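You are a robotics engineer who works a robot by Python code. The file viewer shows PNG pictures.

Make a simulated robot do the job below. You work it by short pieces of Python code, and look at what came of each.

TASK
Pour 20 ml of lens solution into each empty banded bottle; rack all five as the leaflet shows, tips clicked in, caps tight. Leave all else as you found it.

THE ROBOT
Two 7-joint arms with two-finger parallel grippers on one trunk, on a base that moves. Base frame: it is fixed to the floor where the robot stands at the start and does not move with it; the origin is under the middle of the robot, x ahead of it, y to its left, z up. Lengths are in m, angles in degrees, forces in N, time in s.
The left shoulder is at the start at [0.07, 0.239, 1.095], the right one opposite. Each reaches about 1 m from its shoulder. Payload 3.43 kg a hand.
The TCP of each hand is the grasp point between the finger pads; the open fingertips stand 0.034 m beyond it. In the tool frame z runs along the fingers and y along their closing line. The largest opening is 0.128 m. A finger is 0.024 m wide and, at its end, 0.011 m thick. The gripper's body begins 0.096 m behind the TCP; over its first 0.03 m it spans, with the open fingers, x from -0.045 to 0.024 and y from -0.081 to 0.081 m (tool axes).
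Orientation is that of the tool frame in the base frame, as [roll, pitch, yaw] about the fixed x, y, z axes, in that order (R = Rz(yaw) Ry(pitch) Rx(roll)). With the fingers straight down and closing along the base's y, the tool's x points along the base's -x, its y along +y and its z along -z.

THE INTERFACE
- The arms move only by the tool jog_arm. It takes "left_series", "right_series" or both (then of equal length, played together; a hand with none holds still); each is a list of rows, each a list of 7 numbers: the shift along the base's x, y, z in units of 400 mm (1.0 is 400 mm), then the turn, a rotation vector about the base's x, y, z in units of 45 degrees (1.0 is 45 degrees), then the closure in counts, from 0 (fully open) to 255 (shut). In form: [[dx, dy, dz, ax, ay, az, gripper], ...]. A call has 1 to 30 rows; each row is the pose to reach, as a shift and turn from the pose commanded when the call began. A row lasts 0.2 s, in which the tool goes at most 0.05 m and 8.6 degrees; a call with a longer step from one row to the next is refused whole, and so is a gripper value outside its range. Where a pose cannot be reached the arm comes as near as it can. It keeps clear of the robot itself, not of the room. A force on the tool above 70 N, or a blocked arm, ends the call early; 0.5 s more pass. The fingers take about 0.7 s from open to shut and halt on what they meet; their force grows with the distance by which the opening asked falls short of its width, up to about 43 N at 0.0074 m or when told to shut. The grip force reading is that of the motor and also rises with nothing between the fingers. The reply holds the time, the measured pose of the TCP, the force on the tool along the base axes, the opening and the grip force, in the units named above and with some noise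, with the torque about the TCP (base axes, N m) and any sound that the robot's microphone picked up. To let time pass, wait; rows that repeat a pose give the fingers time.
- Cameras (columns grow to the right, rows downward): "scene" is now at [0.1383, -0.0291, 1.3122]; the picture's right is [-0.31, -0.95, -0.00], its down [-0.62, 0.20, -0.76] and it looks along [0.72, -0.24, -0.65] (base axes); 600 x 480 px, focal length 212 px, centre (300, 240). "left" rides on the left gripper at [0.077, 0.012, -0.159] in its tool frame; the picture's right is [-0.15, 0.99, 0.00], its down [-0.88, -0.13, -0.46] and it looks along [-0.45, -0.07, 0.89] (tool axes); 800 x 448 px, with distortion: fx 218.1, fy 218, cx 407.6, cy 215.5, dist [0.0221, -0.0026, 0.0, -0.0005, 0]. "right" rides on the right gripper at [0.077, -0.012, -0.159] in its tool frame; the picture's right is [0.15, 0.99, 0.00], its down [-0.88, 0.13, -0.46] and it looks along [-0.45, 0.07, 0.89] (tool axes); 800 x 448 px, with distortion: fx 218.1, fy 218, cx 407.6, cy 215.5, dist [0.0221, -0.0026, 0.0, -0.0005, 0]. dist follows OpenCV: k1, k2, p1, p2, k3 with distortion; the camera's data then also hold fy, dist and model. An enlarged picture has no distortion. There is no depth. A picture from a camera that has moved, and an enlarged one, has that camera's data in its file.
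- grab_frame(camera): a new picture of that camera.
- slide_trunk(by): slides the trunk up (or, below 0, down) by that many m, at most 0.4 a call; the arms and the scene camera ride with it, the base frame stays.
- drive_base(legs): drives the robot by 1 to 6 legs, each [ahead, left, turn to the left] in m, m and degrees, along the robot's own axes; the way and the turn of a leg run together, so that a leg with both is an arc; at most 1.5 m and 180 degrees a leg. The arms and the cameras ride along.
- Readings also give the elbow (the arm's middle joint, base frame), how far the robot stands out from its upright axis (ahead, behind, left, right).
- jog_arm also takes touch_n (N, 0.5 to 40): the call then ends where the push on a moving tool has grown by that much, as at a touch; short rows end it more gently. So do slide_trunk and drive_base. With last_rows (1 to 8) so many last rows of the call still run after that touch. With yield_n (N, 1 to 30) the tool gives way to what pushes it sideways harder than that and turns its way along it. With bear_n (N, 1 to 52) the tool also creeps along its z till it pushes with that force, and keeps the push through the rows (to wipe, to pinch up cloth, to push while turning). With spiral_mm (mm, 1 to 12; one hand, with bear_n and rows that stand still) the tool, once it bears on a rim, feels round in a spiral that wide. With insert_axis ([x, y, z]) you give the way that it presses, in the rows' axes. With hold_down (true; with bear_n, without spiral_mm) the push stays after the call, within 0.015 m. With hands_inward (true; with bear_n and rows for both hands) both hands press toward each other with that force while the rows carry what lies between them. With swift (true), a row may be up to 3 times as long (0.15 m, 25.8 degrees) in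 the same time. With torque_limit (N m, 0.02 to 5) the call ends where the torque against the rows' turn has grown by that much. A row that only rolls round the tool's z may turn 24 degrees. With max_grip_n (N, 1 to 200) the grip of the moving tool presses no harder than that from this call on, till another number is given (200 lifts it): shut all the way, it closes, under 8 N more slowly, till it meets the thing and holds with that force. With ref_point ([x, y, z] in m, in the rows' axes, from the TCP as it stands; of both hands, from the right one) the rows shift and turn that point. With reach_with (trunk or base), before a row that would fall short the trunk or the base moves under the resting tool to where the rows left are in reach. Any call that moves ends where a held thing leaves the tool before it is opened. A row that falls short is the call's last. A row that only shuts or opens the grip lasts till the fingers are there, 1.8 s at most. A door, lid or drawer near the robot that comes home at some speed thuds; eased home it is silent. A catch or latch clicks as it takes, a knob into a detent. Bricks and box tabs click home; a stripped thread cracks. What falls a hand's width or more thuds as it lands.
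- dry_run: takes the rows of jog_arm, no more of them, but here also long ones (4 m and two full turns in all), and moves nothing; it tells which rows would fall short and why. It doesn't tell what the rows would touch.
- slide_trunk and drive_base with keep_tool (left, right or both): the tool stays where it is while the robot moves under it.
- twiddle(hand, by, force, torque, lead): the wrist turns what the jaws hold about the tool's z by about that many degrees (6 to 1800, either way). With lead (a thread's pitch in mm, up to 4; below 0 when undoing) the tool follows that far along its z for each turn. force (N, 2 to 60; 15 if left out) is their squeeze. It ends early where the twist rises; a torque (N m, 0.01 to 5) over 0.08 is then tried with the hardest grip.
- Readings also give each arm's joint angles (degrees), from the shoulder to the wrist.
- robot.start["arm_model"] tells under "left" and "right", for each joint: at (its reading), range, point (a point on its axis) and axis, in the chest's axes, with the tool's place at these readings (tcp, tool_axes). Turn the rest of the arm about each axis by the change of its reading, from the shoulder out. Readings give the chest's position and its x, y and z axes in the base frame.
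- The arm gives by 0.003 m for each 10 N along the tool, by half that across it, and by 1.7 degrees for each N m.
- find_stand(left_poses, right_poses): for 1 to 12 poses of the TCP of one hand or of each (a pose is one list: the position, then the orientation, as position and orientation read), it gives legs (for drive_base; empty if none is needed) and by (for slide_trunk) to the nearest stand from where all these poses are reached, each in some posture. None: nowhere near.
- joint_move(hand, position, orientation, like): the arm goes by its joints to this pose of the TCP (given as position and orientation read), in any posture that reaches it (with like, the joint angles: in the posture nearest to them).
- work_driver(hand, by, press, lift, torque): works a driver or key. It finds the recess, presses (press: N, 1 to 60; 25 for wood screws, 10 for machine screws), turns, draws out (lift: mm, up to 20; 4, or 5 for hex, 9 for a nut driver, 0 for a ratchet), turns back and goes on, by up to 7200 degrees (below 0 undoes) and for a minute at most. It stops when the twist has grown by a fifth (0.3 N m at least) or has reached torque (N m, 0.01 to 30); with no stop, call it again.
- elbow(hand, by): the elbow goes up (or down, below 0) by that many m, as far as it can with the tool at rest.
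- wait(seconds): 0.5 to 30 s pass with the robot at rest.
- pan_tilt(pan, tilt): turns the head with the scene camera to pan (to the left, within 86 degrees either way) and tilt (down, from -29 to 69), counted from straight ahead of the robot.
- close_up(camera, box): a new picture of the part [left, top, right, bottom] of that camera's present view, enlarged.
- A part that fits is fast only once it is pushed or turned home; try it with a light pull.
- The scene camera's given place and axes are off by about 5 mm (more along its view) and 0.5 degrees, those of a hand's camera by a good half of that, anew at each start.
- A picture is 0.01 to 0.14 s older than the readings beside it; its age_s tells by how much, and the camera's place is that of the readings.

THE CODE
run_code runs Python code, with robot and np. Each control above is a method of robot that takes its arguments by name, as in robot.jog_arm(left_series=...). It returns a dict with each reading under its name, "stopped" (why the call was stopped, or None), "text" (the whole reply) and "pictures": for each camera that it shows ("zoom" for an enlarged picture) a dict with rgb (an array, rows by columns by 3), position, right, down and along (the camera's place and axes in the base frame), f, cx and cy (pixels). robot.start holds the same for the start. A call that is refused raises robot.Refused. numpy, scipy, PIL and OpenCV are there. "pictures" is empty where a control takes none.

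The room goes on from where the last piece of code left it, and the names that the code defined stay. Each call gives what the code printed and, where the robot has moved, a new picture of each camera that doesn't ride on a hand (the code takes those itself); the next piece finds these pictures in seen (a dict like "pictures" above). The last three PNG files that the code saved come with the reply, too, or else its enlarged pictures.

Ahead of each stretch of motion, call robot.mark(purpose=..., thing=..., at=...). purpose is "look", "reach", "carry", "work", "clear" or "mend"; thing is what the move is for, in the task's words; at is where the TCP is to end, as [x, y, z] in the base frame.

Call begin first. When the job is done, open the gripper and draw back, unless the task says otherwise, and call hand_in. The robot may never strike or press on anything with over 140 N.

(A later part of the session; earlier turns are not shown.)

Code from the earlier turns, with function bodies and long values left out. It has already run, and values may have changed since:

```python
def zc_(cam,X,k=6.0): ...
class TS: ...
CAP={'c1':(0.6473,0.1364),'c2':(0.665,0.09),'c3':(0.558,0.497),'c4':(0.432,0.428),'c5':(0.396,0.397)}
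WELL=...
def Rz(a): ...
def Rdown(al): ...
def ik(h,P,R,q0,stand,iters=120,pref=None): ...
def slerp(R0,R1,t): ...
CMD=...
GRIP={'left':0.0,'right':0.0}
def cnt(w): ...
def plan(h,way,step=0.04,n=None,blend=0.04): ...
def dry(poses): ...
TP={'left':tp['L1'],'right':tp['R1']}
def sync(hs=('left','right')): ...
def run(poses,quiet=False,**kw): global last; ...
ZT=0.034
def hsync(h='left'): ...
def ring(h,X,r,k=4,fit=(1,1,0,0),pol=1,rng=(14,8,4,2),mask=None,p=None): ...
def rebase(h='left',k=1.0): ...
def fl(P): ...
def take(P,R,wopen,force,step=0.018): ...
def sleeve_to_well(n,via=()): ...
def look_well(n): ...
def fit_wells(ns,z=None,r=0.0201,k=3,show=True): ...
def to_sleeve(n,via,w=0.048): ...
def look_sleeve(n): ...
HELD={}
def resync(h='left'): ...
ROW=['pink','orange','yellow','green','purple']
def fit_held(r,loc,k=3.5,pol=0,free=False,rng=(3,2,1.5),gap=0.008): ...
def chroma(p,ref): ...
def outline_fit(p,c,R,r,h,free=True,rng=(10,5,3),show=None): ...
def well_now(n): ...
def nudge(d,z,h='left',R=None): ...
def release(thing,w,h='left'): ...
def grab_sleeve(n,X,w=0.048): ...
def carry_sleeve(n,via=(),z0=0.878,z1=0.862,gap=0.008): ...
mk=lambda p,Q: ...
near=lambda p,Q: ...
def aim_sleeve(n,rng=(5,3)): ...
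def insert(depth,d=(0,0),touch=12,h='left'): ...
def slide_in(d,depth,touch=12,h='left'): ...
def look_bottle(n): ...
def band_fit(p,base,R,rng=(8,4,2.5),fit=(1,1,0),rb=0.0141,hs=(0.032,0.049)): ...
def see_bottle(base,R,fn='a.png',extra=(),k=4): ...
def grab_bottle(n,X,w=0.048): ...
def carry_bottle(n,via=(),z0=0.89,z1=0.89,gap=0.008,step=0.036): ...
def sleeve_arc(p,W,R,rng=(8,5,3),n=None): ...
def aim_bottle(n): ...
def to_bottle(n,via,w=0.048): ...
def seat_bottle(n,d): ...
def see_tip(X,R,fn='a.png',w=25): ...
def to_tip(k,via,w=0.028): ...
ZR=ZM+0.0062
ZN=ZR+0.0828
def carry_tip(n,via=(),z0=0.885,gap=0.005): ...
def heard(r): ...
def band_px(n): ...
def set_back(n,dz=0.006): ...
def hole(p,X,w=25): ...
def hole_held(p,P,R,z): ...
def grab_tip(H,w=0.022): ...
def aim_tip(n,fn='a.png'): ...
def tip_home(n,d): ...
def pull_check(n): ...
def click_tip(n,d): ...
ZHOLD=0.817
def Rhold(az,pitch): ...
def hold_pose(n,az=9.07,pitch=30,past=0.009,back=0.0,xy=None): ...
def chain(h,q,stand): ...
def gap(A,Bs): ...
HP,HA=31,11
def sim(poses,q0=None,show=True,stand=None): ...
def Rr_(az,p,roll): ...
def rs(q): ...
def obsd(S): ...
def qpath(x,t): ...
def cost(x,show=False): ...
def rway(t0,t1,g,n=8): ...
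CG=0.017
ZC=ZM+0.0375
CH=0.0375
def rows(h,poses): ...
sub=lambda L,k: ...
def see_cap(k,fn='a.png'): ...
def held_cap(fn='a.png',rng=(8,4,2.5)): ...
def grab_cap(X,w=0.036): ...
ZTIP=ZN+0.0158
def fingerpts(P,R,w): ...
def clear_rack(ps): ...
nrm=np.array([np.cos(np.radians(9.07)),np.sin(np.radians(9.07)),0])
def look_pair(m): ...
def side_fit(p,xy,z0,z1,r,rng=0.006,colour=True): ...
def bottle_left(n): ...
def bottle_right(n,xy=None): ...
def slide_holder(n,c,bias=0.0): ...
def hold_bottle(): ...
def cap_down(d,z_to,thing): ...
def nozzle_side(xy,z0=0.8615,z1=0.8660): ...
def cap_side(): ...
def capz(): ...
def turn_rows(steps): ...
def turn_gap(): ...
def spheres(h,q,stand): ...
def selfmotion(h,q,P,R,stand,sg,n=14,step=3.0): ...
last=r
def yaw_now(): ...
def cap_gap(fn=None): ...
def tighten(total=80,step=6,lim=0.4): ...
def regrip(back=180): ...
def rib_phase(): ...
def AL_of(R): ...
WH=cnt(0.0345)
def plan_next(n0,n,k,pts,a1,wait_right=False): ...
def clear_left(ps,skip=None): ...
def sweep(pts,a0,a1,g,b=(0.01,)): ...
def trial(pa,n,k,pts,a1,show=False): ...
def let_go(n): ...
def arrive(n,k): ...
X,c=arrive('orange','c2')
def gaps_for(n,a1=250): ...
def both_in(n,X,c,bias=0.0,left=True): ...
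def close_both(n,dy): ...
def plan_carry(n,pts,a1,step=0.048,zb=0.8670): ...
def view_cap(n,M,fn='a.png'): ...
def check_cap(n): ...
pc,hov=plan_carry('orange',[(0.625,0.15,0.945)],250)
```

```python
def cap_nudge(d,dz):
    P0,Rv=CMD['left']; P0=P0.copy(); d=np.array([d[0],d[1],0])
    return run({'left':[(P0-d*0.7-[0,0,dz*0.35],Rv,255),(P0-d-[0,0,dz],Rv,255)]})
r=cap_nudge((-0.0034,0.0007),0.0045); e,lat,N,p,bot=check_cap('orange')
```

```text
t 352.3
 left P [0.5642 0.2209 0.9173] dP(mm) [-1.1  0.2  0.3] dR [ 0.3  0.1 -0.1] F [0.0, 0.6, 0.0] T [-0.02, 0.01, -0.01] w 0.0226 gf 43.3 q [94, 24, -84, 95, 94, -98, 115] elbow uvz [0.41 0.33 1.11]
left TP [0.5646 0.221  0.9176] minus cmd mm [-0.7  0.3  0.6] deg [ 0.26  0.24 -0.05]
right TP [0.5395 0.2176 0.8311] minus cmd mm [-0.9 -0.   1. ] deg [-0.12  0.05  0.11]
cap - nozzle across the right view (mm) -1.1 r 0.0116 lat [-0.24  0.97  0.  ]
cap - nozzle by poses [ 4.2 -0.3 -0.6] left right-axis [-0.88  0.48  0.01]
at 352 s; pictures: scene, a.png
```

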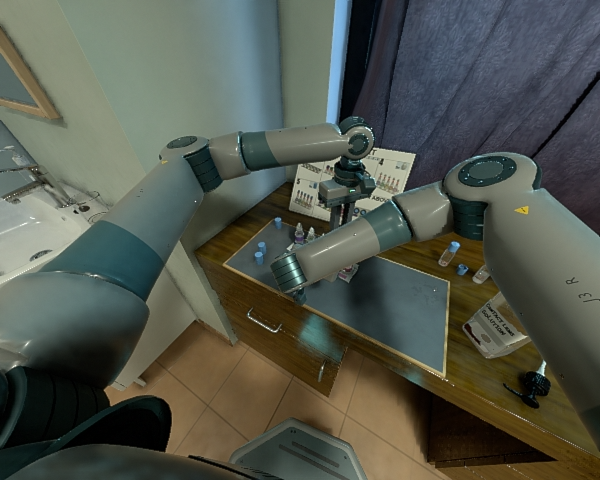

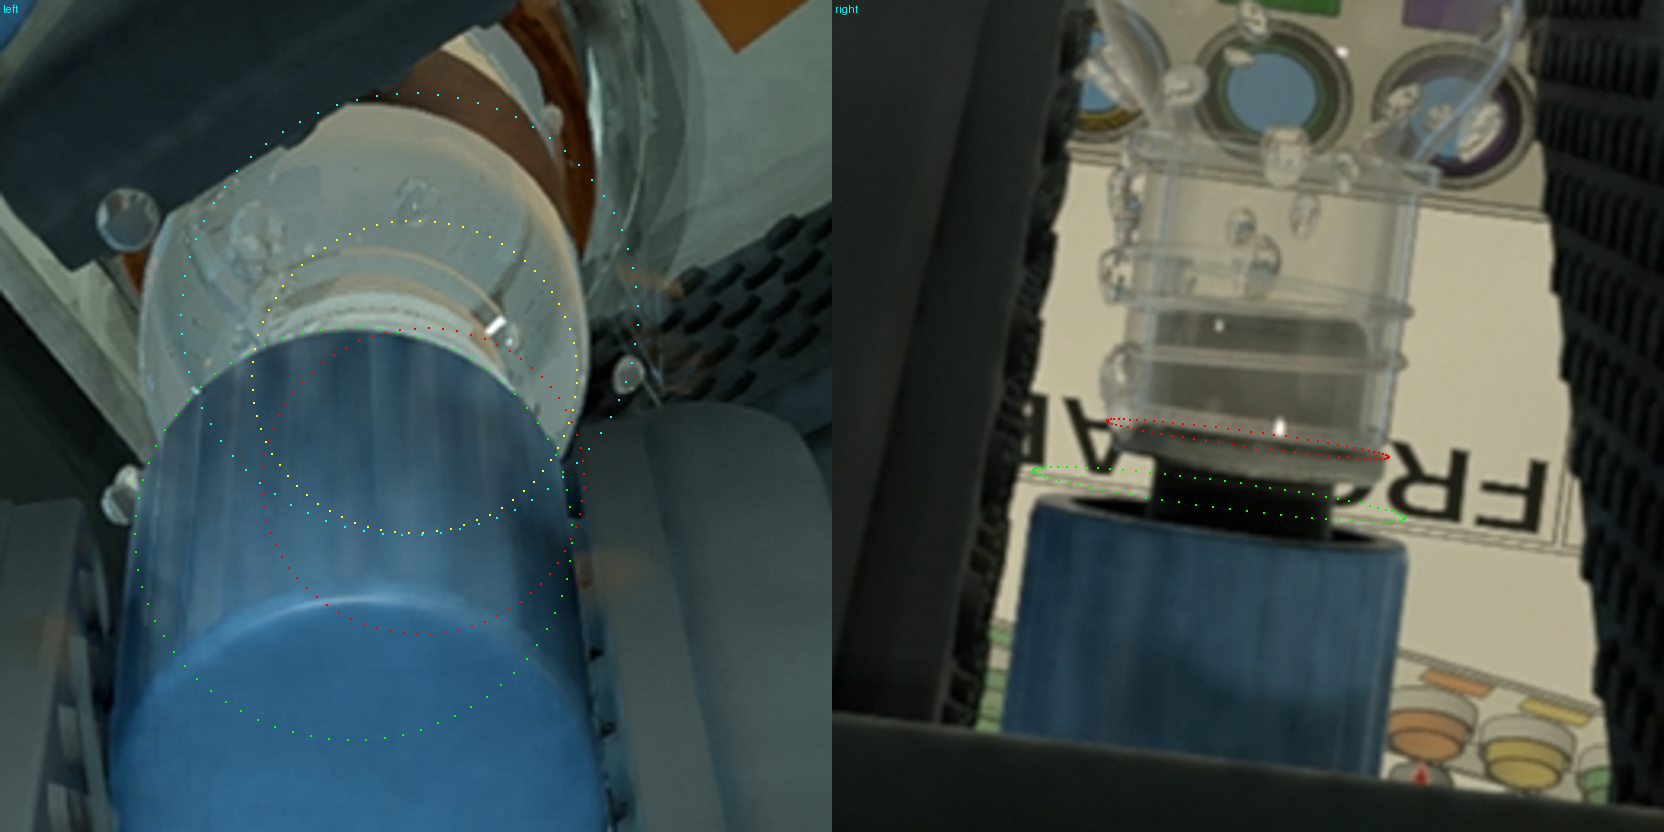

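```python
def cap_on(n,d):
    r=insert(capz()-(ZN-0.017),d,touch=4); sync(); print('cap bottom under the mouth',round(ZN-capz(),4),heard(r),'cap edge',cap_gap(),'forces',last['left_wrist_force'],last['right_wrist_force'])
    e,lat,N=cap_side(); view_cap(n,N); print(turn_gap()); return cap_gap()
g0=cap_on('orange',(0.0004,-0.0007))
```

```text
t 354.4 STOP: stopped in row 7 (left hand): the force on the tool changed by as much as was asked; the commanded pose now lies on the row's line, as far along as the tool got
 left P [0.5644 0.2214 0.8985] dP(mm) [-0.5 -0.  -0. ] dR [ 0.3  0.2 -0.1] F [-1.5, 0.2, 1.0] T [0.0, 0.03, 0.02] w 0.0226 gf 42.8 q [92, 24, -84, 95, 92, -97, 115] elbow uvz [0.41 0.33 1.1 ]
  * stopped in row 7 (left hand): the force on the tool changed by as much as was asked; the commanded pose now lies on the row's line, as far along as the tool got
left TP [0.5646 0.2211 0.899 ] minus cmd mm [-0.3 -0.3  0.5] deg [ 0.26  0.32 -0.05]
right TP [0.5411 0.2168 0.8313] minus cmd mm [ 0.7 -0.8  1.2] deg [-0.03  0.15  0.14]
cap bottom under the mouth 0.013 [] cap edge -17.6 forces [-1.5, 0.2, 1.0] [0.1, -0.4, 0.6]
cap - nozzle across the right view (mm) 0.15 r 0.0115 lat [-0.24  0.97  0.  ]
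[0.07  0.048 0.03  0.023 0.029 0.046 0.069 0.076 0.069 0.065 0.067 0.071 0.079 0.084 0.077 0.07  0.066 0.066]
at 356 s; pictures: scene, a.png
```

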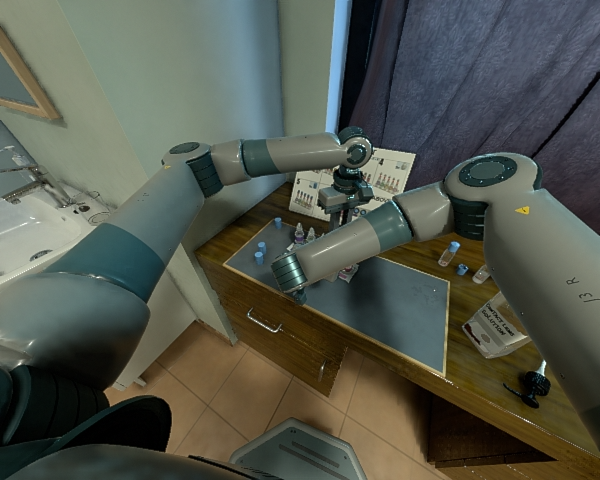

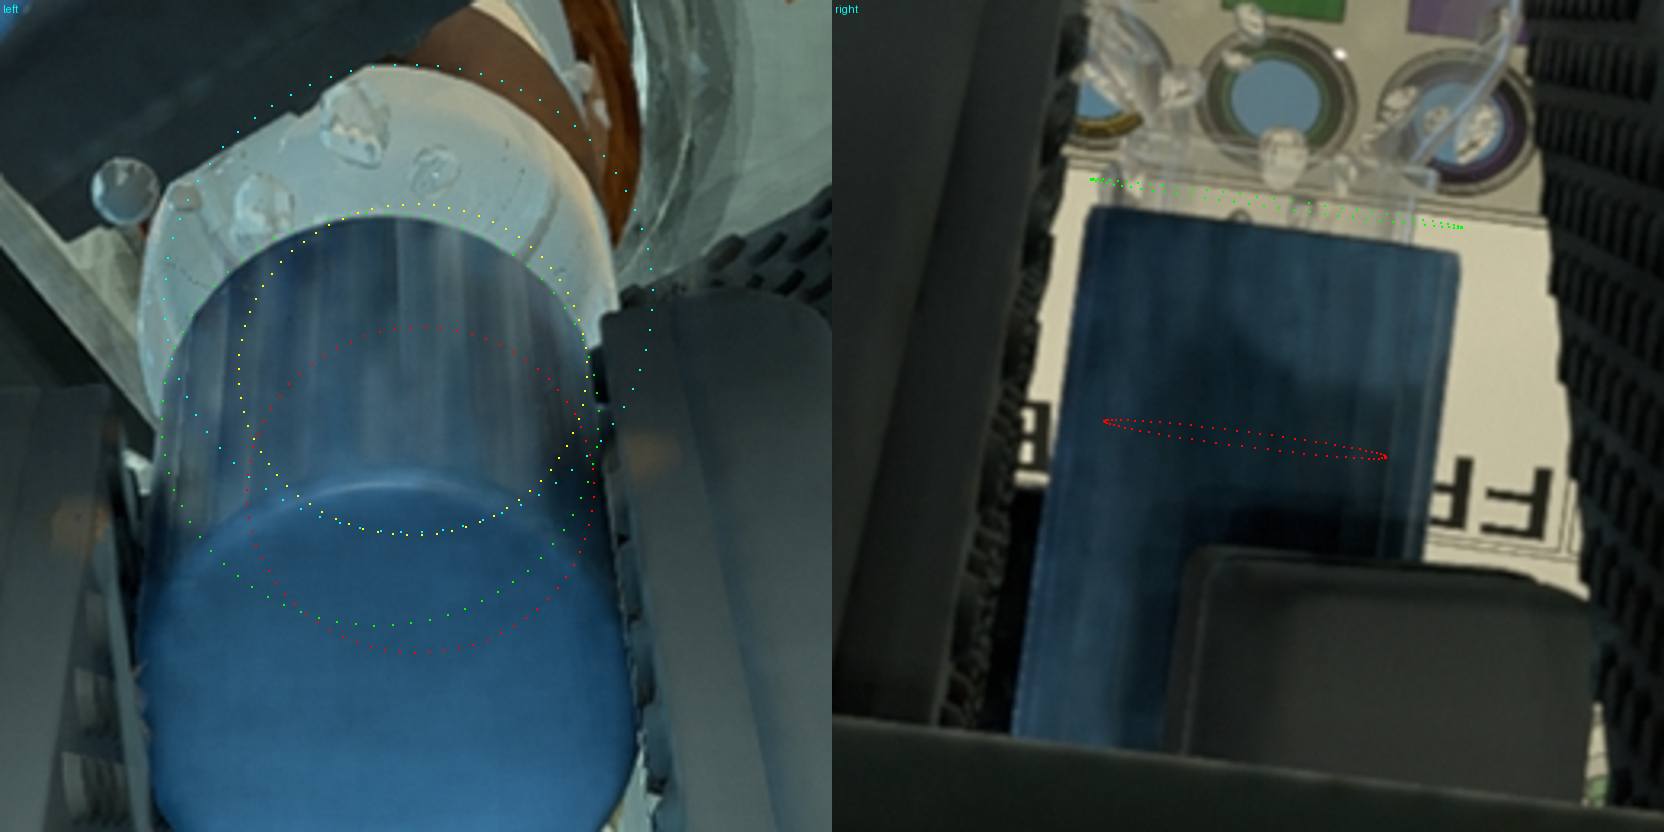

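```python
def regrip(back=180):
    P,R=CMD['left']; P=P.copy(); g=cnt(0.031); k=int(np.ceil(back/23.3))+1; w_=np.r_[0.5,np.ones(k-2),0.5]; f=np.cumsum(w_)/w_.sum(); Q=P+[0,0,0.0015]
    return run({'left':[(Q,R,g)]+[(Q,Rz(back*a)@R,g) for a in f]+[(Q,Rz(back)@R,255)]*2},max_grip_n=200,quiet=True)
def ramp(total,v=22.):
    k=int(np.ceil(total/v))+1; w_=np.r_[0.5,np.ones(k-2),0.5]; return list(total*w_/w_.sum())
def screw(n,g0):
    robot.mark(purpose='work',thing='screw the cap tight on the %s bottle'%n,at=fl(TP['left'][0]-[0,0,0.005]))
    j0=yaw_now(); r=run({'left':turn_rows(ramp(j0+160))},bear_n=5,torque_limit=0.4); sync(); t1=j0-yaw_now(); g1=cap_gap()
    print('first stroke',round(t1),'sank',round(g0-g1,2),heard(r))
    if r['stopped'] or g0-g1<t1/360*3.2*0.7: return False
    need=535-t1; back=min(320,need+35); regrip(back); j1=yaw_now(); fast=need-55; k=int(np.ceil(fast/22))
    steps=[11]+[(fast-11)/k]*k+[15,11]+[8]*int((back-fast-26)/8)
    r=run({'left':turn_rows(steps)},bear_n=4,torque_limit=0.45); sync(); g2=cap_gap('a.png')
    print('total',round(t1+j1-yaw_now()),'sank',round(g0-g2,2),'torques',r['left_torque'],r['right_torque'],heard(r)); return bool(r['stopped'])
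ok=screw('orange',g0)
```

```text
t 359.5
 left P [0.5645 0.2224 0.8954] dP(mm) [-0.4  1.   0. ] dR [-0.1  0.5  0. ] F [-3.5, 0.7, 5.5] T [0.08, 0.05, 0.02] w 0.0226 gf 43.4 q [88, 24, -79, 95, 89, -101, -160] elbow uvz [0.41 0.33 1.07]
left TP [0.5647 0.2216 0.8958] minus cmd mm [-0.3  0.1  0.4] deg [-0.05  0.46  0.05]
right TP [0.5413 0.2169 0.8313] minus cmd mm [ 1.  -0.8  1.2] deg [-0.08  0.22  0.  ]
first stroke 275 sank 2.4 []
t 368.5 STOP: stopped in row 20 (left hand): the torque grew by the amount asked; the commanded pose is now the measured one
 left P [0.5657 0.2219 0.8922] dP(mm) [0.8 0.5 0. ] dR [-0.6  0.2 -0.2] F [0.5, 0.2, 0.5] T [0.08, 0.0, -0.12] w 0.0226 gf 43.1 q [87, 24, -78, 95, 88, -101, -134] elbow uvz [0.41 0.33 1.07]
  * stopped in row 20 (left hand): the torque grew by the amount asked; the commanded pose is now the measured one
left TP [0.5657 0.2218 0.8928] minus cmd mm [0.7 0.4 0.6] deg [-0.55  0.19  0.07]
right TP [0.5404 0.2179 0.8302] minus cmd mm [0.  0.3 0.1] deg [-0.46  0.05 -0.13]
total 544 sank 4.7 torques [0.08, 0.0, -0.12] [-0.03, -0.03, 0.21] []
at 369 s; pictures: scene, a.png
```

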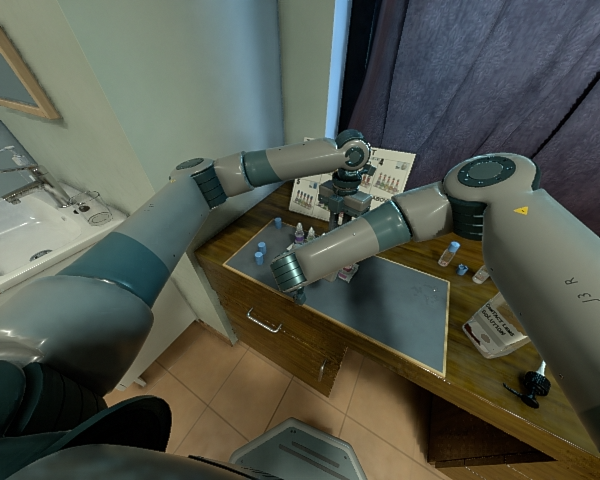

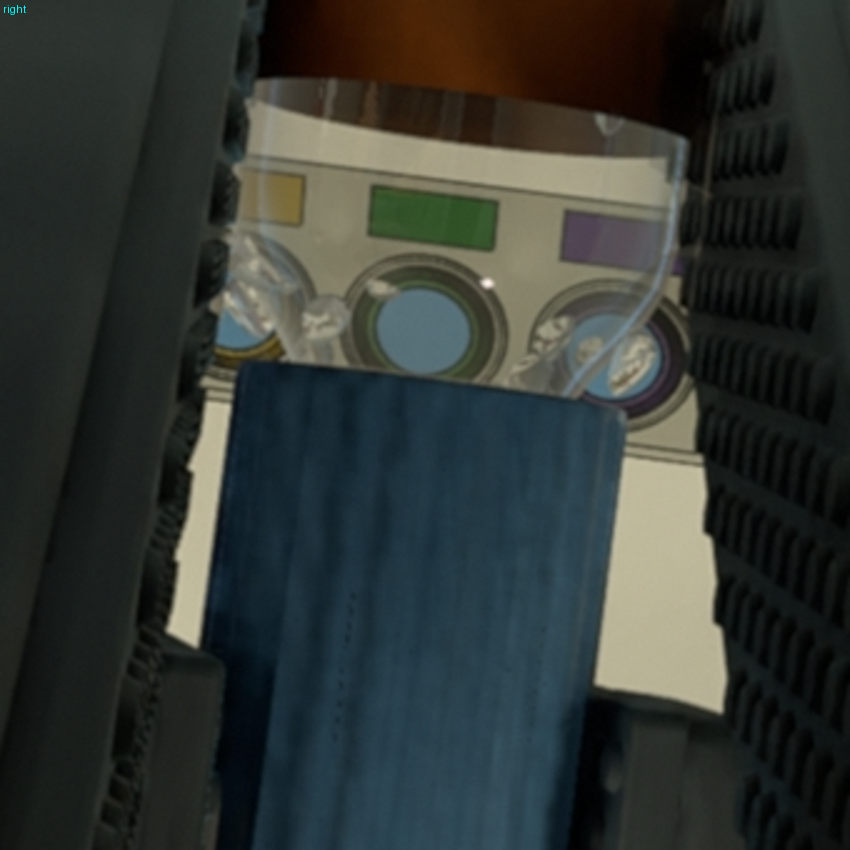

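```python
LEFTCAPS=['c3','c4','c5']
st=(0.0439,-0.1212,25.9,last['chest position'][2]-1.0935)
for n in ('yellow','green','purple'):
    for k in ('c5','c4','c3'):
        out=[]
        for a in (45,80,130,190):
            ql=np.array(last['left_joint angles']); ql[6]=a-145
            g=[]
            for back in (0.048,0):
                Ph,Rh_=hold_pose(n,HA,HP,back=back); qr,e,el=ik('right',Ph,Rh_,np.array(last['right_joint angles']),st,14)
                for z in (0.823,0.88):
                    q2,e2,_=ik('left',np.array([*CAP[k][:2],z]),Rdown(a),ql,st,14); g.append(gap(spheres('left',q2,st),spheres('right',qr,st))[0])
            out.append(round(float(min(g)),3))
        print(n,k,out,'right q',qr.round(0),round(e,4))
```

```text
yellow c5 [0.032, 0.043, 0.032, 0.033] right q [  97.  -15. -118.   97.   48.  -98.  134.] 0.0
yellow c4 [0.06, 0.074, 0.061, 0.06] right q [  97.  -15. -118.   97.   48.  -98.  134.] 0.0
yellow c3 [0.11, 0.11, 0.11, 0.11] right q [  97.  -15. -118.   97.   48.  -98.  134.] 0.0
green c5 [-0.008, 0.003, -0.012, -0.007] right q [  96.  -20. -118.   88.   49.  -96.  130.] 0.0
green c4 [0.02, 0.034, 0.019, 0.02] right q [  96.  -20. -118.   88.   49.  -96.  130.] 0.0
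green c3 [0.084, 0.084, 0.084, 0.084] right q [  96.  -20. -118.   88.   49.  -96.  130.] 0.0
purple c5 [-0.033, -0.033, -0.049, -0.031] right q [  90.  -23. -112.   77.   42.  -98.  120.] 0.0
purple c4 [-0.01, -0.003, -0.017, -0.009] right q [  90.  -23. -112.   77.   42.  -98.  120.] 0.0
purple c3 [0.053, 0.053, 0.053, 0.053] right q [  90.  -23. -112.   77.   42.  -98.  120.] 0.0
at 369 s; pictures: none, as the robot has not moved
```

```python
_sp=spheres
def spheres(h,q,stand):
    S=_sp(h,q,stand); p,R,pts=chain(h,q,stand)
    return S+[(p+R@[0,y,z],0.013) for y in (-0.025,0.025) for z in (-0.03,-0.06,-0.09)]+[(p+R@[0,y,-0.105],0.02) for y in (-0.045,0.045)]
def fingers_gap(pl,pr):
    out=[]
    for (P,R,g),(P2,R2,g2) in zip(pl,pr):
        A=fingerpts(P,R,0.128*(1-g/255) if g<250 else 0.023); A=np.r_[A,[P+R@[0,0,0.055]]] if g>=250 else A
        Bq=np.r_[fingerpts(P2,R2,0.034),[P2+R2@[x,y,z] for x in (-0.045,0,0.024) for y in (-0.06,-0.03,0,0.03,0.06) for z in (-0.096,-0.126)]]
        out.append(np.linalg.norm(A[:,None]-Bq[None],axis=2).min())
    return np.round(out,3)
for h in ('left','right'): CMD[h]=[TP[h][0].copy(),TP[h][1].copy()]
ptsA=[(0.535,0.355,0.928),(0.43,0.39,0.90),(*CAP['c5'][:2],0.875)]
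ptsB=[(0.44,0.385,0.935),(0.535,0.34,0.946)]
pa=plan_next('orange','yellow','c5',ptsA,80); print(fingers_gap(pa['left'],pa['right'])); trial(pa,'yellow','c5',ptsB,250); dry(pa)
```

```text
[0.026 0.044 0.049 0.051 0.062 0.081 0.091 0.089 0.092 0.083 0.079 0.076 0.075]
rows 13 worst: arms 0.054 big bottle 0.121 wall 0.034 ik 0.0000
rows 7 worst: arms 0.043 big bottle 0.113 wall 0.048 ik 0.0000
rows 24 worst: arms 0.045 big bottle 0.113 wall 0.037 ik 0.0000
[ 104.   28. -100.   94.  102.  -86.  108.] [  90.  -12. -111.   97.   41. -105.  127.] 24
turning gap 0.042
every row is in reach
at 369 s; pictures: scene
```

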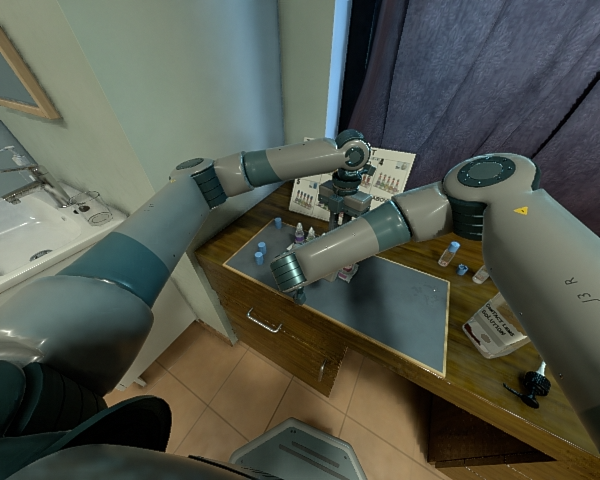

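```python
def lagged(h,ps,tau=0.13):
    pts=[(CMD[h][0],CMD[h][1],GRIP[h])]+ps+[ps[-1]]*2; P=CMD[h][0].copy(); out=[]
    for a,b in zip(pts[:-1],pts[1:]):
        for t in (0.25,0.5,0.75,1):
            P=P+(a[0]+(b[0]-a[0])*t-P)*(1-np.exp(-0.05/tau)); out.append((P.copy(),slerp(a[1],b[1],t),a[2]+(b[2]-a[2])*t))
    return out
def plan_next(n0,n,k,pts,a1,nmin=16):
    a0=AL_of(CMD['left'][1]); a0=a0 if a0<a1 else a0-360
    P=CMD['left'][0]; c=np.array(CAP[k][:2])
    wl=sweep([(P[0],P[1],0.934)]+pts+[(*c,ZC+ZT+0.006)],a0,a1,[cnt(0.031),cnt(0.042)],b=(0.014,))
    Pr,Rr=CMD['right']; Rn=Rhold(HA,HP); Pn,_=hold_pose(n,HA,HP,back=0.048)
    wr=[(Pr-Rr[:,2]*0.053,Rn,WH,0.012),(Pn,Rn,WH)]
    m=max(nmin,len(plan('left',wl,0.048))); return {'left':plan('left',wl,n=m),'right':plan('right',wr,n=m)}
def let_go(n):
    for h in ('left','right'): CMD[h]=[TP[h][0].copy(),TP[h][1].copy()]
    robot.mark(purpose='clear',thing='capped %s bottle'%n,at=fl(CMD['left'][0]+[0,0,0.035]))
    r=run({'left':[(CMD['left'][0].copy(),CMD['left'][1],cnt(0.031))],'right':[(CMD['right'][0].copy(),CMD['right'][1],WH)]},quiet=True); sync()
    for h in ('left','right'): CMD[h]=[TP[h][0].copy(),TP[h][1].copy()]
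let_go('orange')
pa=plan_next('orange','yellow','c5',ptsA,80); cl=clear_left(lagged('left',pa['left'])); cr=clear_rack(lagged('right',pa['right'])); print(cl,cr)
if cl.min()>0.0015 and cr.min()>0.001:
    robot.mark(purpose='reach',thing='blue screw cap, the right hand moving to the yellow bottle',at=fl([*CAP['c5'][:2],ZC+ZT-CG]))
    r=run(pa); X,c=arrive('yellow','c5'); gaps_for('yellow')
```

```text
left TP [0.5652 0.2218 0.8921] minus cmd mm [-0.4  0.  -0.6] deg [0.07 0.29 0.46]
right TP [0.5423 0.2175 0.831 ] minus cmd mm [ 1.8 -0.5  0.7] deg [ 0.15  0.14 -0.42]
[0.003 0.003 0.003 0.003 0.003 0.003 0.003 0.003 0.002 0.003 0.006 0.01  0.013 0.015 0.017 0.018 0.018 0.018 0.019 0.019 0.018 0.018 0.018 0.018
 0.017 0.017 0.017 0.016 0.016 0.015 0.015 0.014 0.013 0.012 0.011 0.01  0.008 0.007 0.005 0.004 0.006 0.012 0.019 0.026 0.032 0.039 0.046 0.052
 0.057 0.057 0.054 0.051 0.048 0.044 0.04  0.036 0.033 0.029 0.026 0.023 0.02  0.019 0.017 0.016 0.015 0.014 0.014 0.014 0.014 0.014 0.014 0.014] [0.002 0.002 0.002 0.002 0.002 0.002 0.002 0.002 0.002 0.002 0.002 0.003 0.003 0.003 0.002 0.002 0.002 0.002 0.002 0.002 0.003 0.003 0.004 0.004
 0.005 0.006 0.007 0.008 0.009 0.01  0.011 0.012 0.013 0.013 0.014 0.015 0.015 0.015 0.015 0.015 0.015 0.014 0.014 0.014 0.014 0.014 0.014 0.014
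 0.014 0.013 0.013 0.013 0.013 0.013 0.014 0.014 0.014 0.015 0.015 0.015 0.016 0.016 0.016 0.017 0.017 0.017 0.017 0.017 0.017 0.017 0.017 0.017]
t 373.3
 left P [0.3939 0.3939 0.8478] dP(mm) [-0.1 -0.3  1.7] dR [0.  0.  0.2] F [0.1, 0.3, -0.5] T [0.01, 0.0, -0.02] w 0.0415 gf 0.0 q [84, 57, -82, 115, 88, -94, -68] elbow uvz [0.24 0.49 1.06]
 right P [0.4928 0.2536 0.8535] dP(mm) [-1.   0.1 -1.1] dR [-0.1 -0.   0. ] F [0.8, 0.2, -0.2] T [-0.03, -0.02, -0.02] w 0.0339 gf 0.2 q [99, -17, -114, 102, 51, -105, 137] elbow uvz [ 0.49 -0.14  1.13]
left TP [0.3937 0.3936 0.848 ] minus cmd mm [-0.3 -0.6  1.9] deg [-0.02 -0.07  0.2 ]
right TP [0.4916 0.2536 0.8531] minus cmd mm [-2.2  0.1 -1.5] deg [-0.04  0.02  0.03]
cap top in tool [ 0.4  1.6 41.9] 0.4 shift [ 1.4 -0.5  0. ]
bottle in right tool [-2.4  0.  74.1] 0.0135 shift [-0.1  0.5]
   orange [ -1.7 -43.5  72.9] 0.0145
   green [-3.6 45.3 75.9] 0.0139
[  97.  -15. -118.   97.   48.  -99.  134.] [ 0.519 -0.006  1.12 ] turning gap 0.036
at 373 s; pictures: scene, a.png, b.png
```

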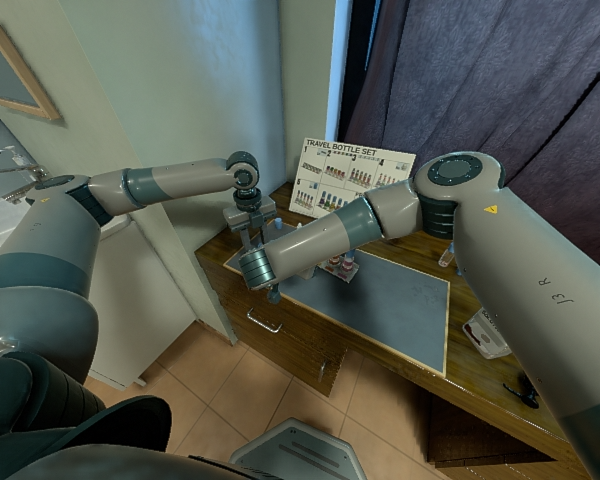

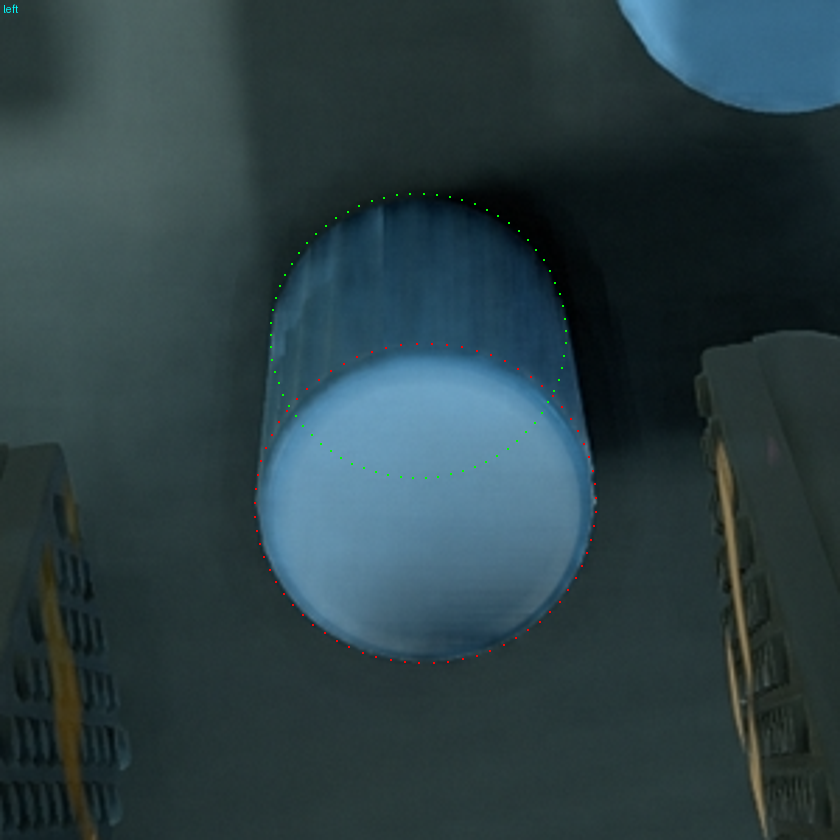

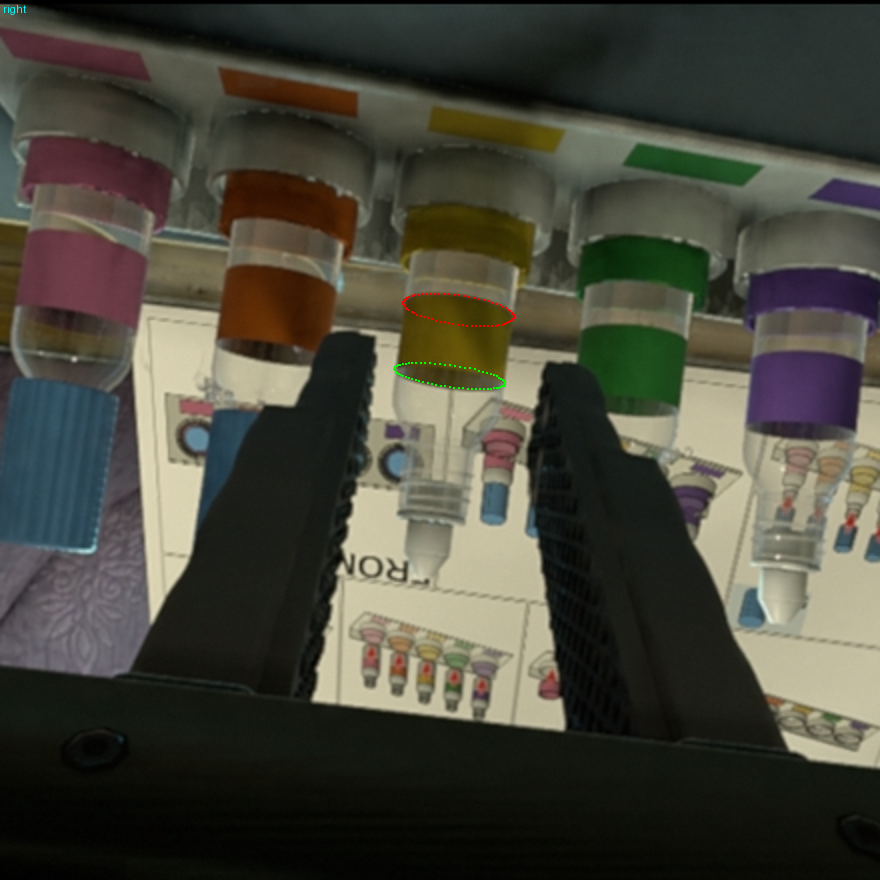

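```python
r,l,lc=both_in('yellow',X,c,0.0011)
```

```text
t 376.1
 left P [0.3957 0.3958 0.8205] dP(mm) [ 0.3  2.1 -3.1] dR [-0.1  0.5 -0. ] F [0.3, 0.6, 0.2] T [0.02, -0.02, -0.02] w 0.0333 gf 0.0 q [81, 56, -82, 114, 86, -93, -68] elbow uvz [0.23 0.49 1.05]
 right P [0.5362 0.2629 0.8318] dP(mm) [ 2.8 -0.   1.7] dR [-0.1 -0.   0. ] F [-0.4, -0.5, 0.2] T [0.01, 0.02, 0.01] w 0.0339 gf 0.1 q [97, -15, -118, 97, 48, -99, 134] elbow uvz [ 0.49 -0.15  1.12]
left TP [0.3955 0.3946 0.8211] minus cmd mm [ 0.1  1.  -2.5] deg [-0.07  0.48  0.05]
right TP [0.5356 0.263  0.8318] minus cmd mm [2.1 0.1 1.6] deg [-0.05  0.    0.03]
bottle axis in right tool [ 2.5 -0.9 24.5] 0.0135
cap in left tool [-0.5 -0.3 15. ]
at 376 s; pictures: scene, b.png, a.png
```

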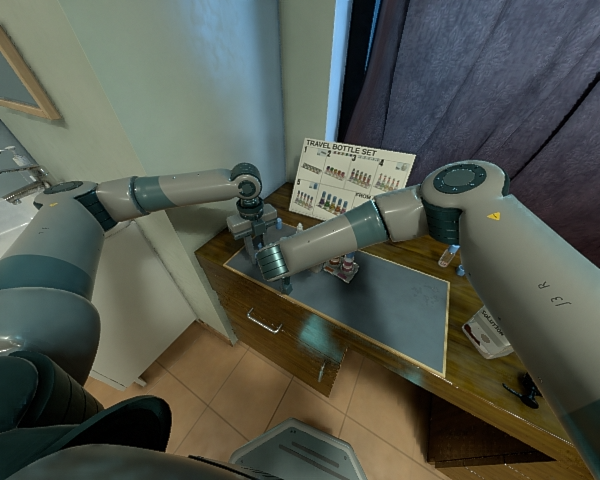

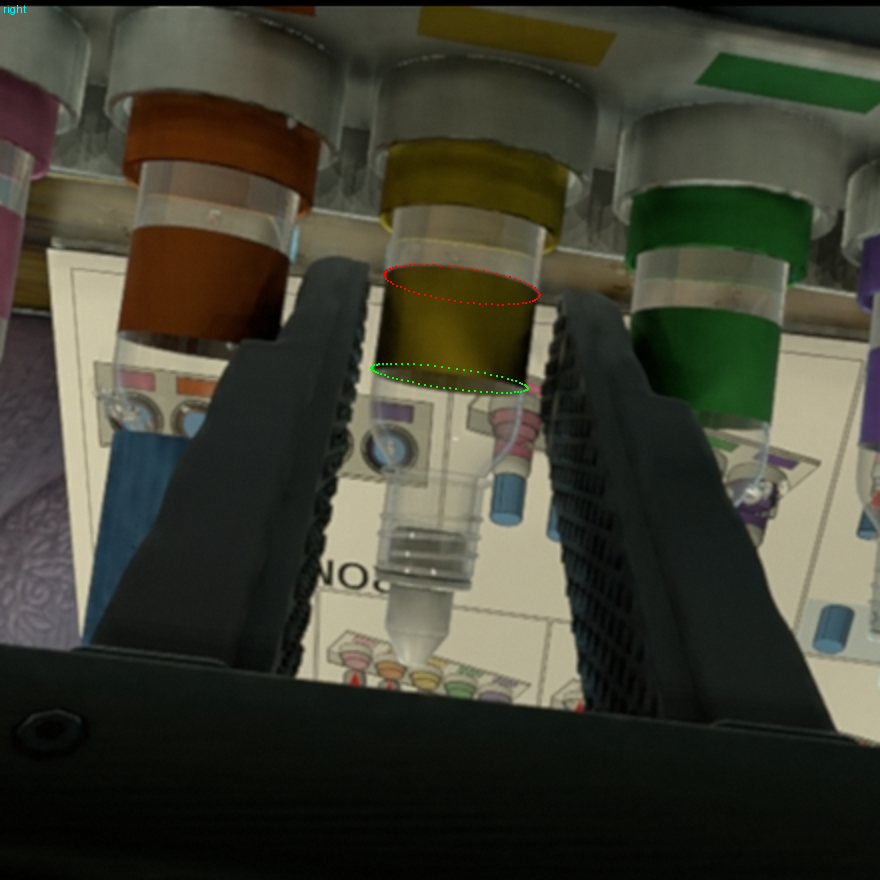

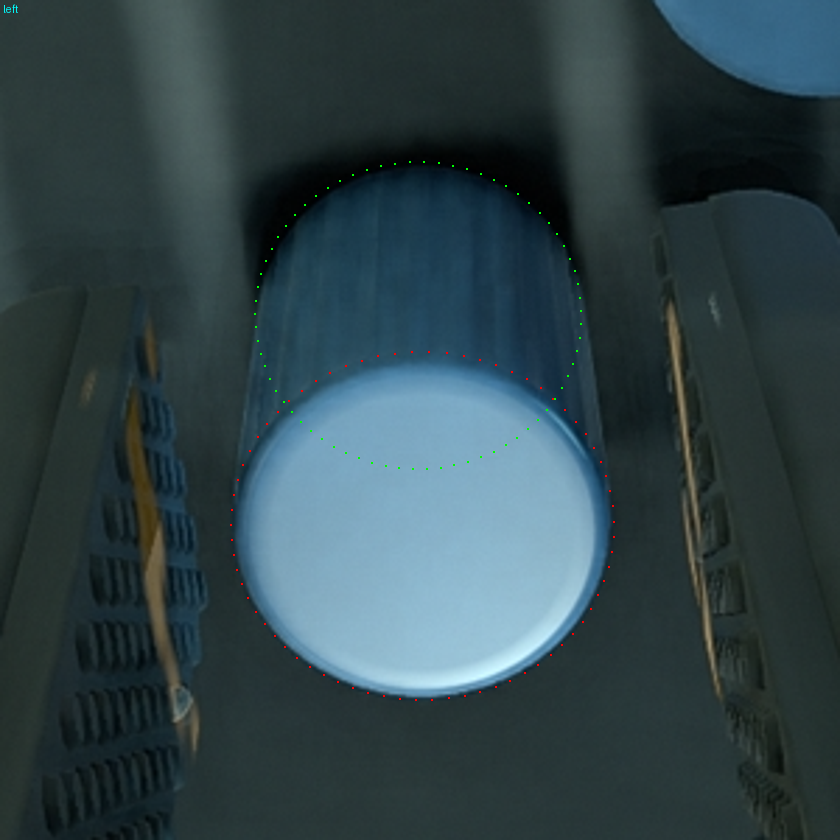

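```python
r=close_both('yellow',-0.0010)
if abs(HELD['noz'][1])>0.0008: print('nozzle fit doubtful'); HELD['noz'][1]=-0.0002
LEFTCAPS=['c3','c4']
pc,hov=plan_carry('yellow',ptsB,250); sim({'left':pc},show=False)
def cap_clear(ps,n):
    out=[]
    for P,R,g in ps:
        b=P+R@(HELD['cap']+[0,0,CH]); obs=[(WELL[m],0.012,0.8775) for m in ROW if m!=n]+[(CAP[k][:2],0.012,ZC) for k in LEFTCAPS]
        d1=min(np.hypot(max(0,np.linalg.norm(b[:2]-xy)-r_-0.012),max(0,b[2]-z)) for xy,r_,z in obs); out.append(min(d1,np.hypot(max(0,np.linalg.norm(b[:2]-WELL[n])-0.018),max(0,b[2]-ZTIP)) if np.linalg.norm(b[:2]-WELL[n])>0.002 else 1))
    return np.round(out,3)
cc=cap_clear(lagged('left',pc),'yellow'); print(cc.min(),fingers_gap(pc,[(*CMD['right'],255)]*len(pc)).min())
if cc.min()>0.006:
    robot.mark(purpose='carry',thing='cap onto the yellow bottle',at=fl(hov-[0,0,0.022]))
    r=run({'left':pc}); e,lat,N,p,bot=check_cap('yellow')
```

```text
t 377.3
 left P [0.395  0.3938 0.8214] dP(mm) [-0.4  0.1 -2.2] dR [ 0.   0.2 -0.1] F [-0.15, 0.0, -0.15] T [-0.02, 0.03, -0.01] w 0.0221 gf 43.3 q [81, 56, -82, 115, 86, -93, -68] elbow uvz [0.24 0.5  1.05]
 right P [0.5365 0.2616 0.8316] dP(mm) [ 2.9 -0.3  1.5] dR [-0.1 -0.   0. ] F [0.28, -0.12, 0.44] T [0.01, 0.01, -0.02] w 0.0261 gf 43.0 q [97, -14, -118, 98, 48, -99, 134] elbow uvz [ 0.5  -0.15  1.12]
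left TP [0.395  0.3942 0.8215] minus cmd mm [-0.4  0.5 -2.1] deg [ 0.08  0.2  -0.01]
right TP [0.536  0.2615 0.8319] minus cmd mm [ 2.4 -0.4  1.8] deg [-0.1   0.05 -0.03]
cap in left tool [-0.99 -0.09 15.43]
nozzle in right tool [-37.55   0.3    0.21] r 0.0057
rows 24 worst: arms 0.041 big bottle 0.154 wall 0.035 ik 0.0000
0.007 0.033
t 382.5
 left P [0.5546 0.2657 0.9213] dP(mm) [-0.1  1.   1.4] dR [ 0.1 -0.1 -0.3] F [0.0, -0.6, 0.2] T [0.01, 0.04, 0.02] w 0.0221 gf 43.1 q [94, 29, -84, 95, 94, -97, 110] elbow uvz [0.39 0.36 1.11]
left TP [0.5545 0.2652 0.9216] minus cmd mm [-0.3  0.5  1.6] deg [ 0.03 -0.1  -0.28]
right TP [0.5361 0.2616 0.8319] minus cmd mm [ 2.5 -0.3  1.8] deg [-0.14  0.03 -0.08]
cap - nozzle across the right view (mm) -0.05 r 0.0117 lat [-0.24  0.97  0.  ]
cap - nozzle by poses [-0.2  0.4  4.7] left right-axis [-0.88  0.48  0.  ]
at 383 s; pictures: scene, a.png
```

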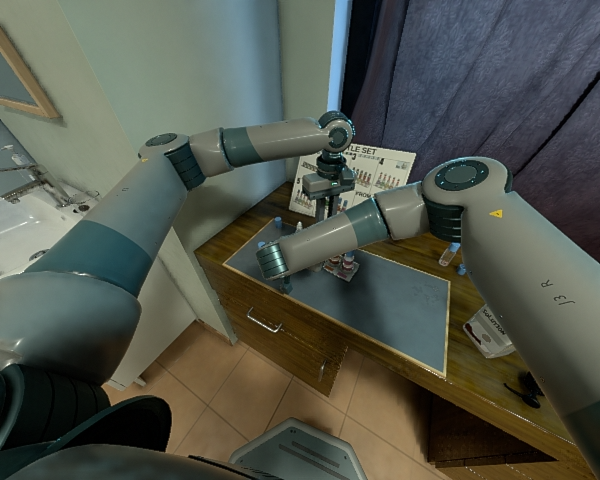

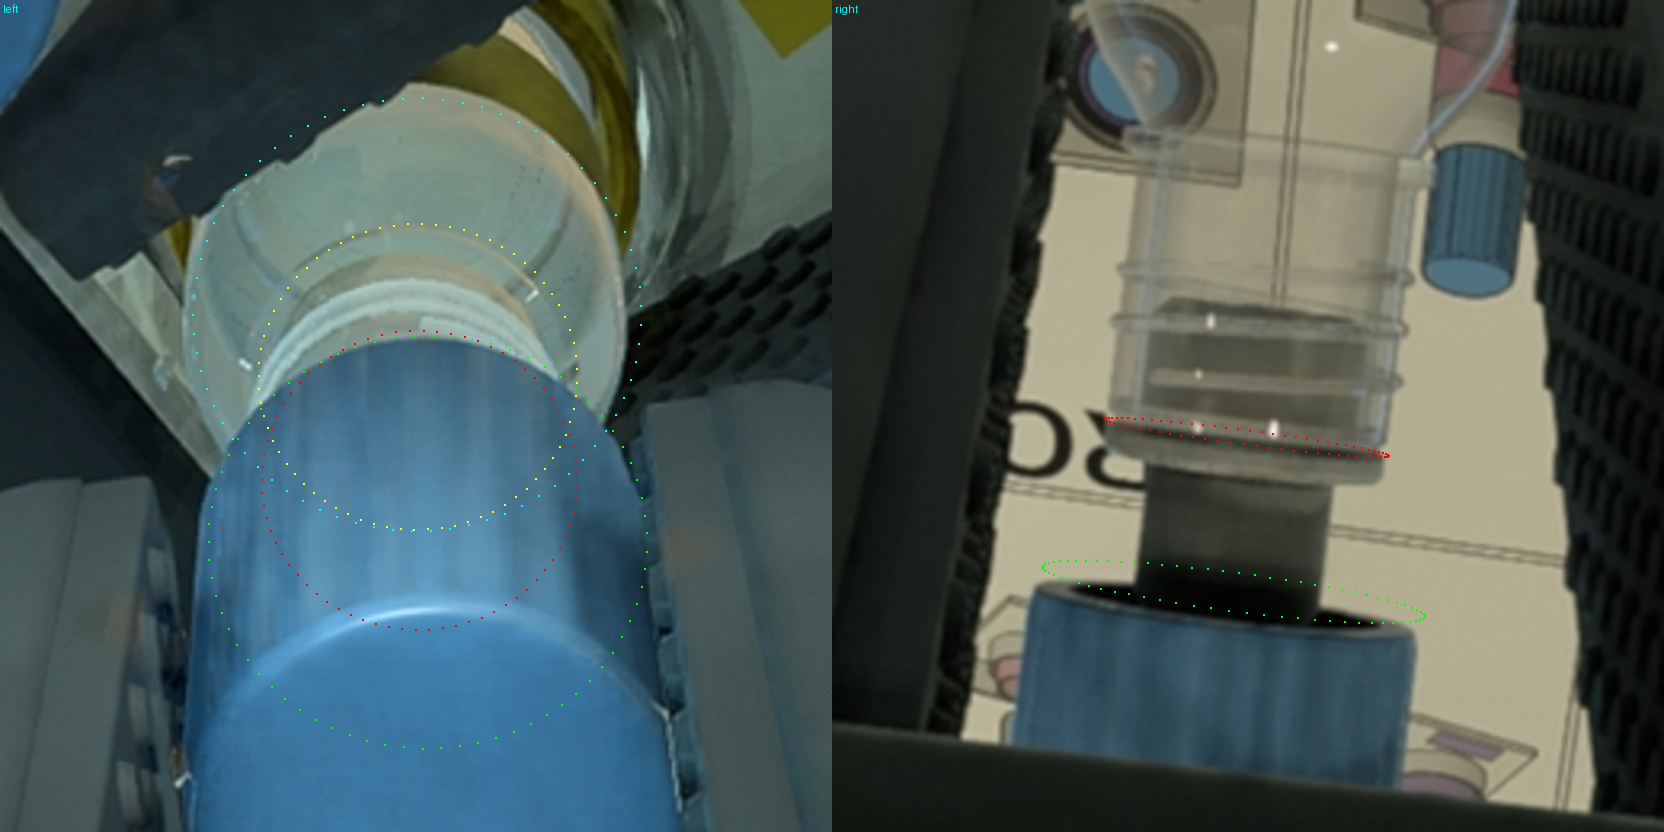

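```python
g0=cap_on('yellow',(-0.0010,-0.0003))
```

```text
t 384.0 STOP: stopped in row 5 (left hand): the force on the tool changed by as much as was asked; the commanded pose now lies on the row's line, as far along as the tool got
 left P [0.5568 0.2655 0.9131] dP(mm) [ 1.1  0.5 -0. ] dR [-0.  -0.1 -0.4] F [0.0, -0.8, -0.3] T [-0.01, -0.01, -0.01] w 0.0221 gf 42.9 q [94, 29, -84, 95, 94, -97, 110] elbow uvz [0.39 0.36 1.11]
  * stopped in row 5 (left hand): the force on the tool changed by as much as was asked; the commanded pose now lies on the row's line, as far along as the tool got
left TP [0.5563 0.2654 0.9135] minus cmd mm [0.5 0.4 0.4] deg [-0.05 -0.05 -0.35]
right TP [0.5362 0.2615 0.8319] minus cmd mm [ 2.6 -0.4  1.8] deg [-0.14  0.1  -0.03]
cap bottom under the mouth -0.003 [] cap edge -22.4 forces [0.0, -0.8, -0.3] [0.2, 0.0, -0.3]
cap - nozzle across the right view (mm) -0.35 r 0.0115 lat [-0.24  0.97  0.  ]
[0.058 0.054 0.048 0.039 0.042 0.056 0.077 0.069 0.062 0.057 0.054 0.054 0.058 0.063 0.07  0.077 0.069 0.063]
at 384 s; pictures: scene, a.png
```

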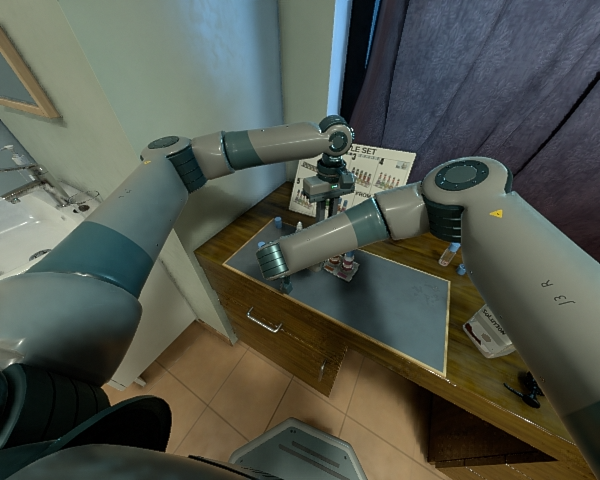

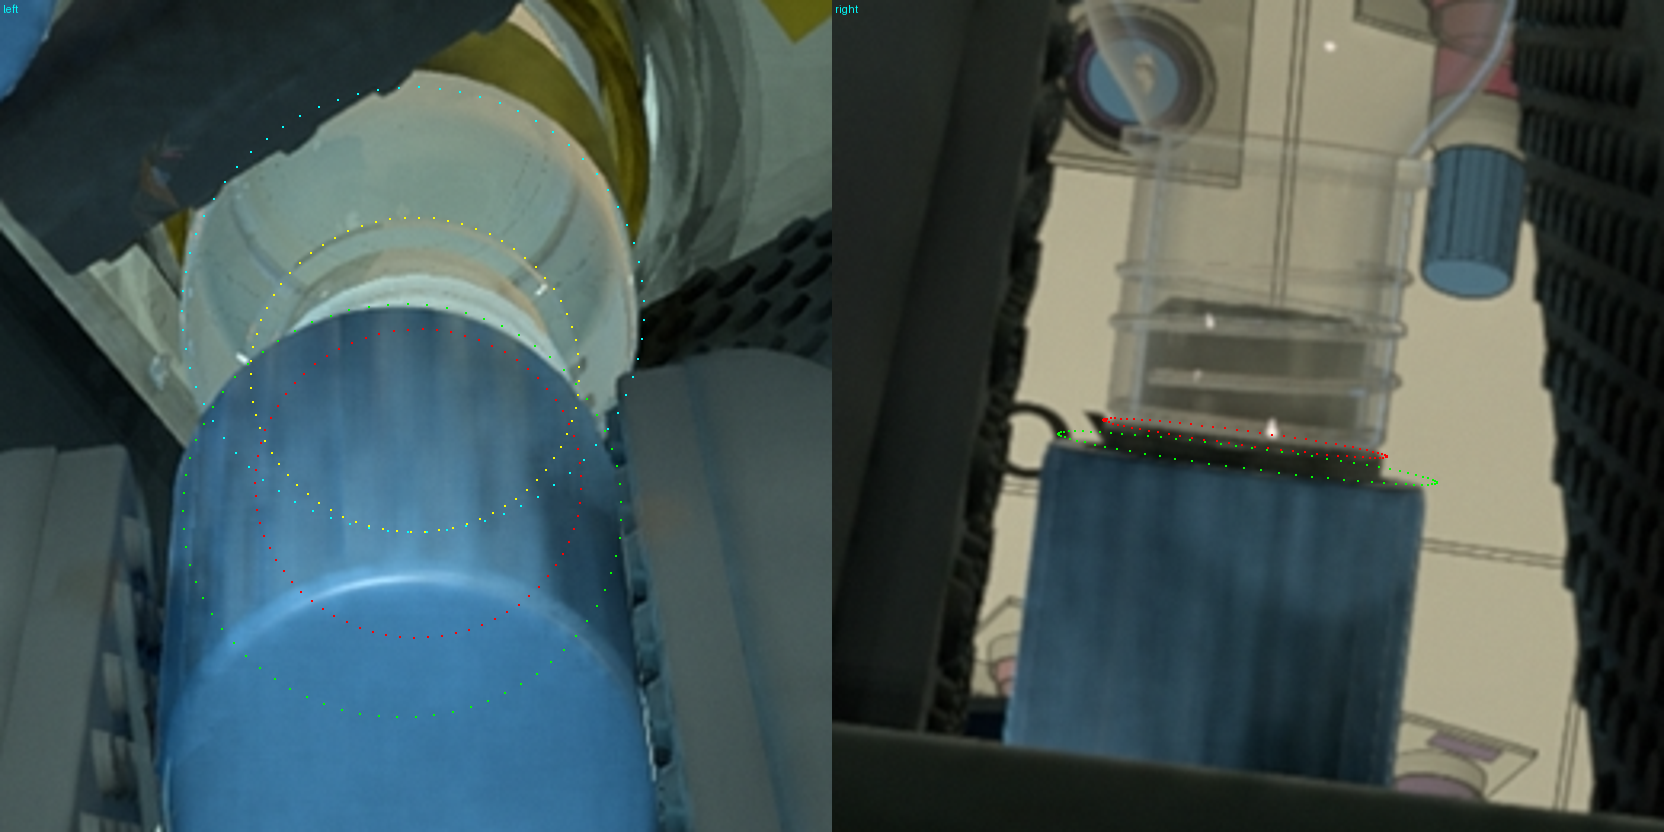

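```python
P0,Rv=CMD['left']; P0=P0.copy(); d=np.array([-0.0007,0.0002,0])
robot.mark(purpose='carry',thing='cap onto the yellow bottle',at=fl(P0+d-[0,0,0.016]))
ps=[(P0+d+[0,0,0.0005],Rv,255)]+[(P0+d-[0,0,z],Rv,255) for z in (0.002,0.006,0.011,0.016,0.020)]
r=run({'left':ps},touch_n=4); sync(); g0=cap_gap(); print('cap bottom under the mouth',round(ZN-capz(),4),'cap edge',g0); e,lat,N=cap_side(); _=view_cap('yellow',N)
```

```text
t 386.0 STOP: stopped in row 6 (left hand): the force on the tool changed by as much as was asked; the commanded pose now lies on the row's line, as far along as the tool got
 left P [0.5548 0.2656 0.897 ] dP(mm) [-0.2  0.4  0.1] dR [-0.1  0.  -0.4] F [0.6, -1.0, 0.4] T [-0.11, 0.17, 0.0] w 0.0221 gf 43.0 q [92, 29, -85, 95, 92, -96, 110] elbow uvz [0.39 0.36 1.1 ]
  * stopped in row 6 (left hand): the force on the tool changed by as much as was asked; the commanded pose now lies on the row's line, as far along as the tool got
left TP [0.5546 0.266  0.8978] minus cmd mm [-0.5  0.8  0.9] deg [-0.12  0.04 -0.37]
right TP [0.536  0.2617 0.8318] minus cmd mm [ 2.4 -0.2  1.7] deg [-0.11 -0.27  0.05]
cap bottom under the mouth 0.0127 cap edge -17.8
cap - nozzle across the right view (mm) -0.15 r 0.0115 lat [-0.25  0.97  0.  ]
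at 386 s; pictures: scene, a.png
```

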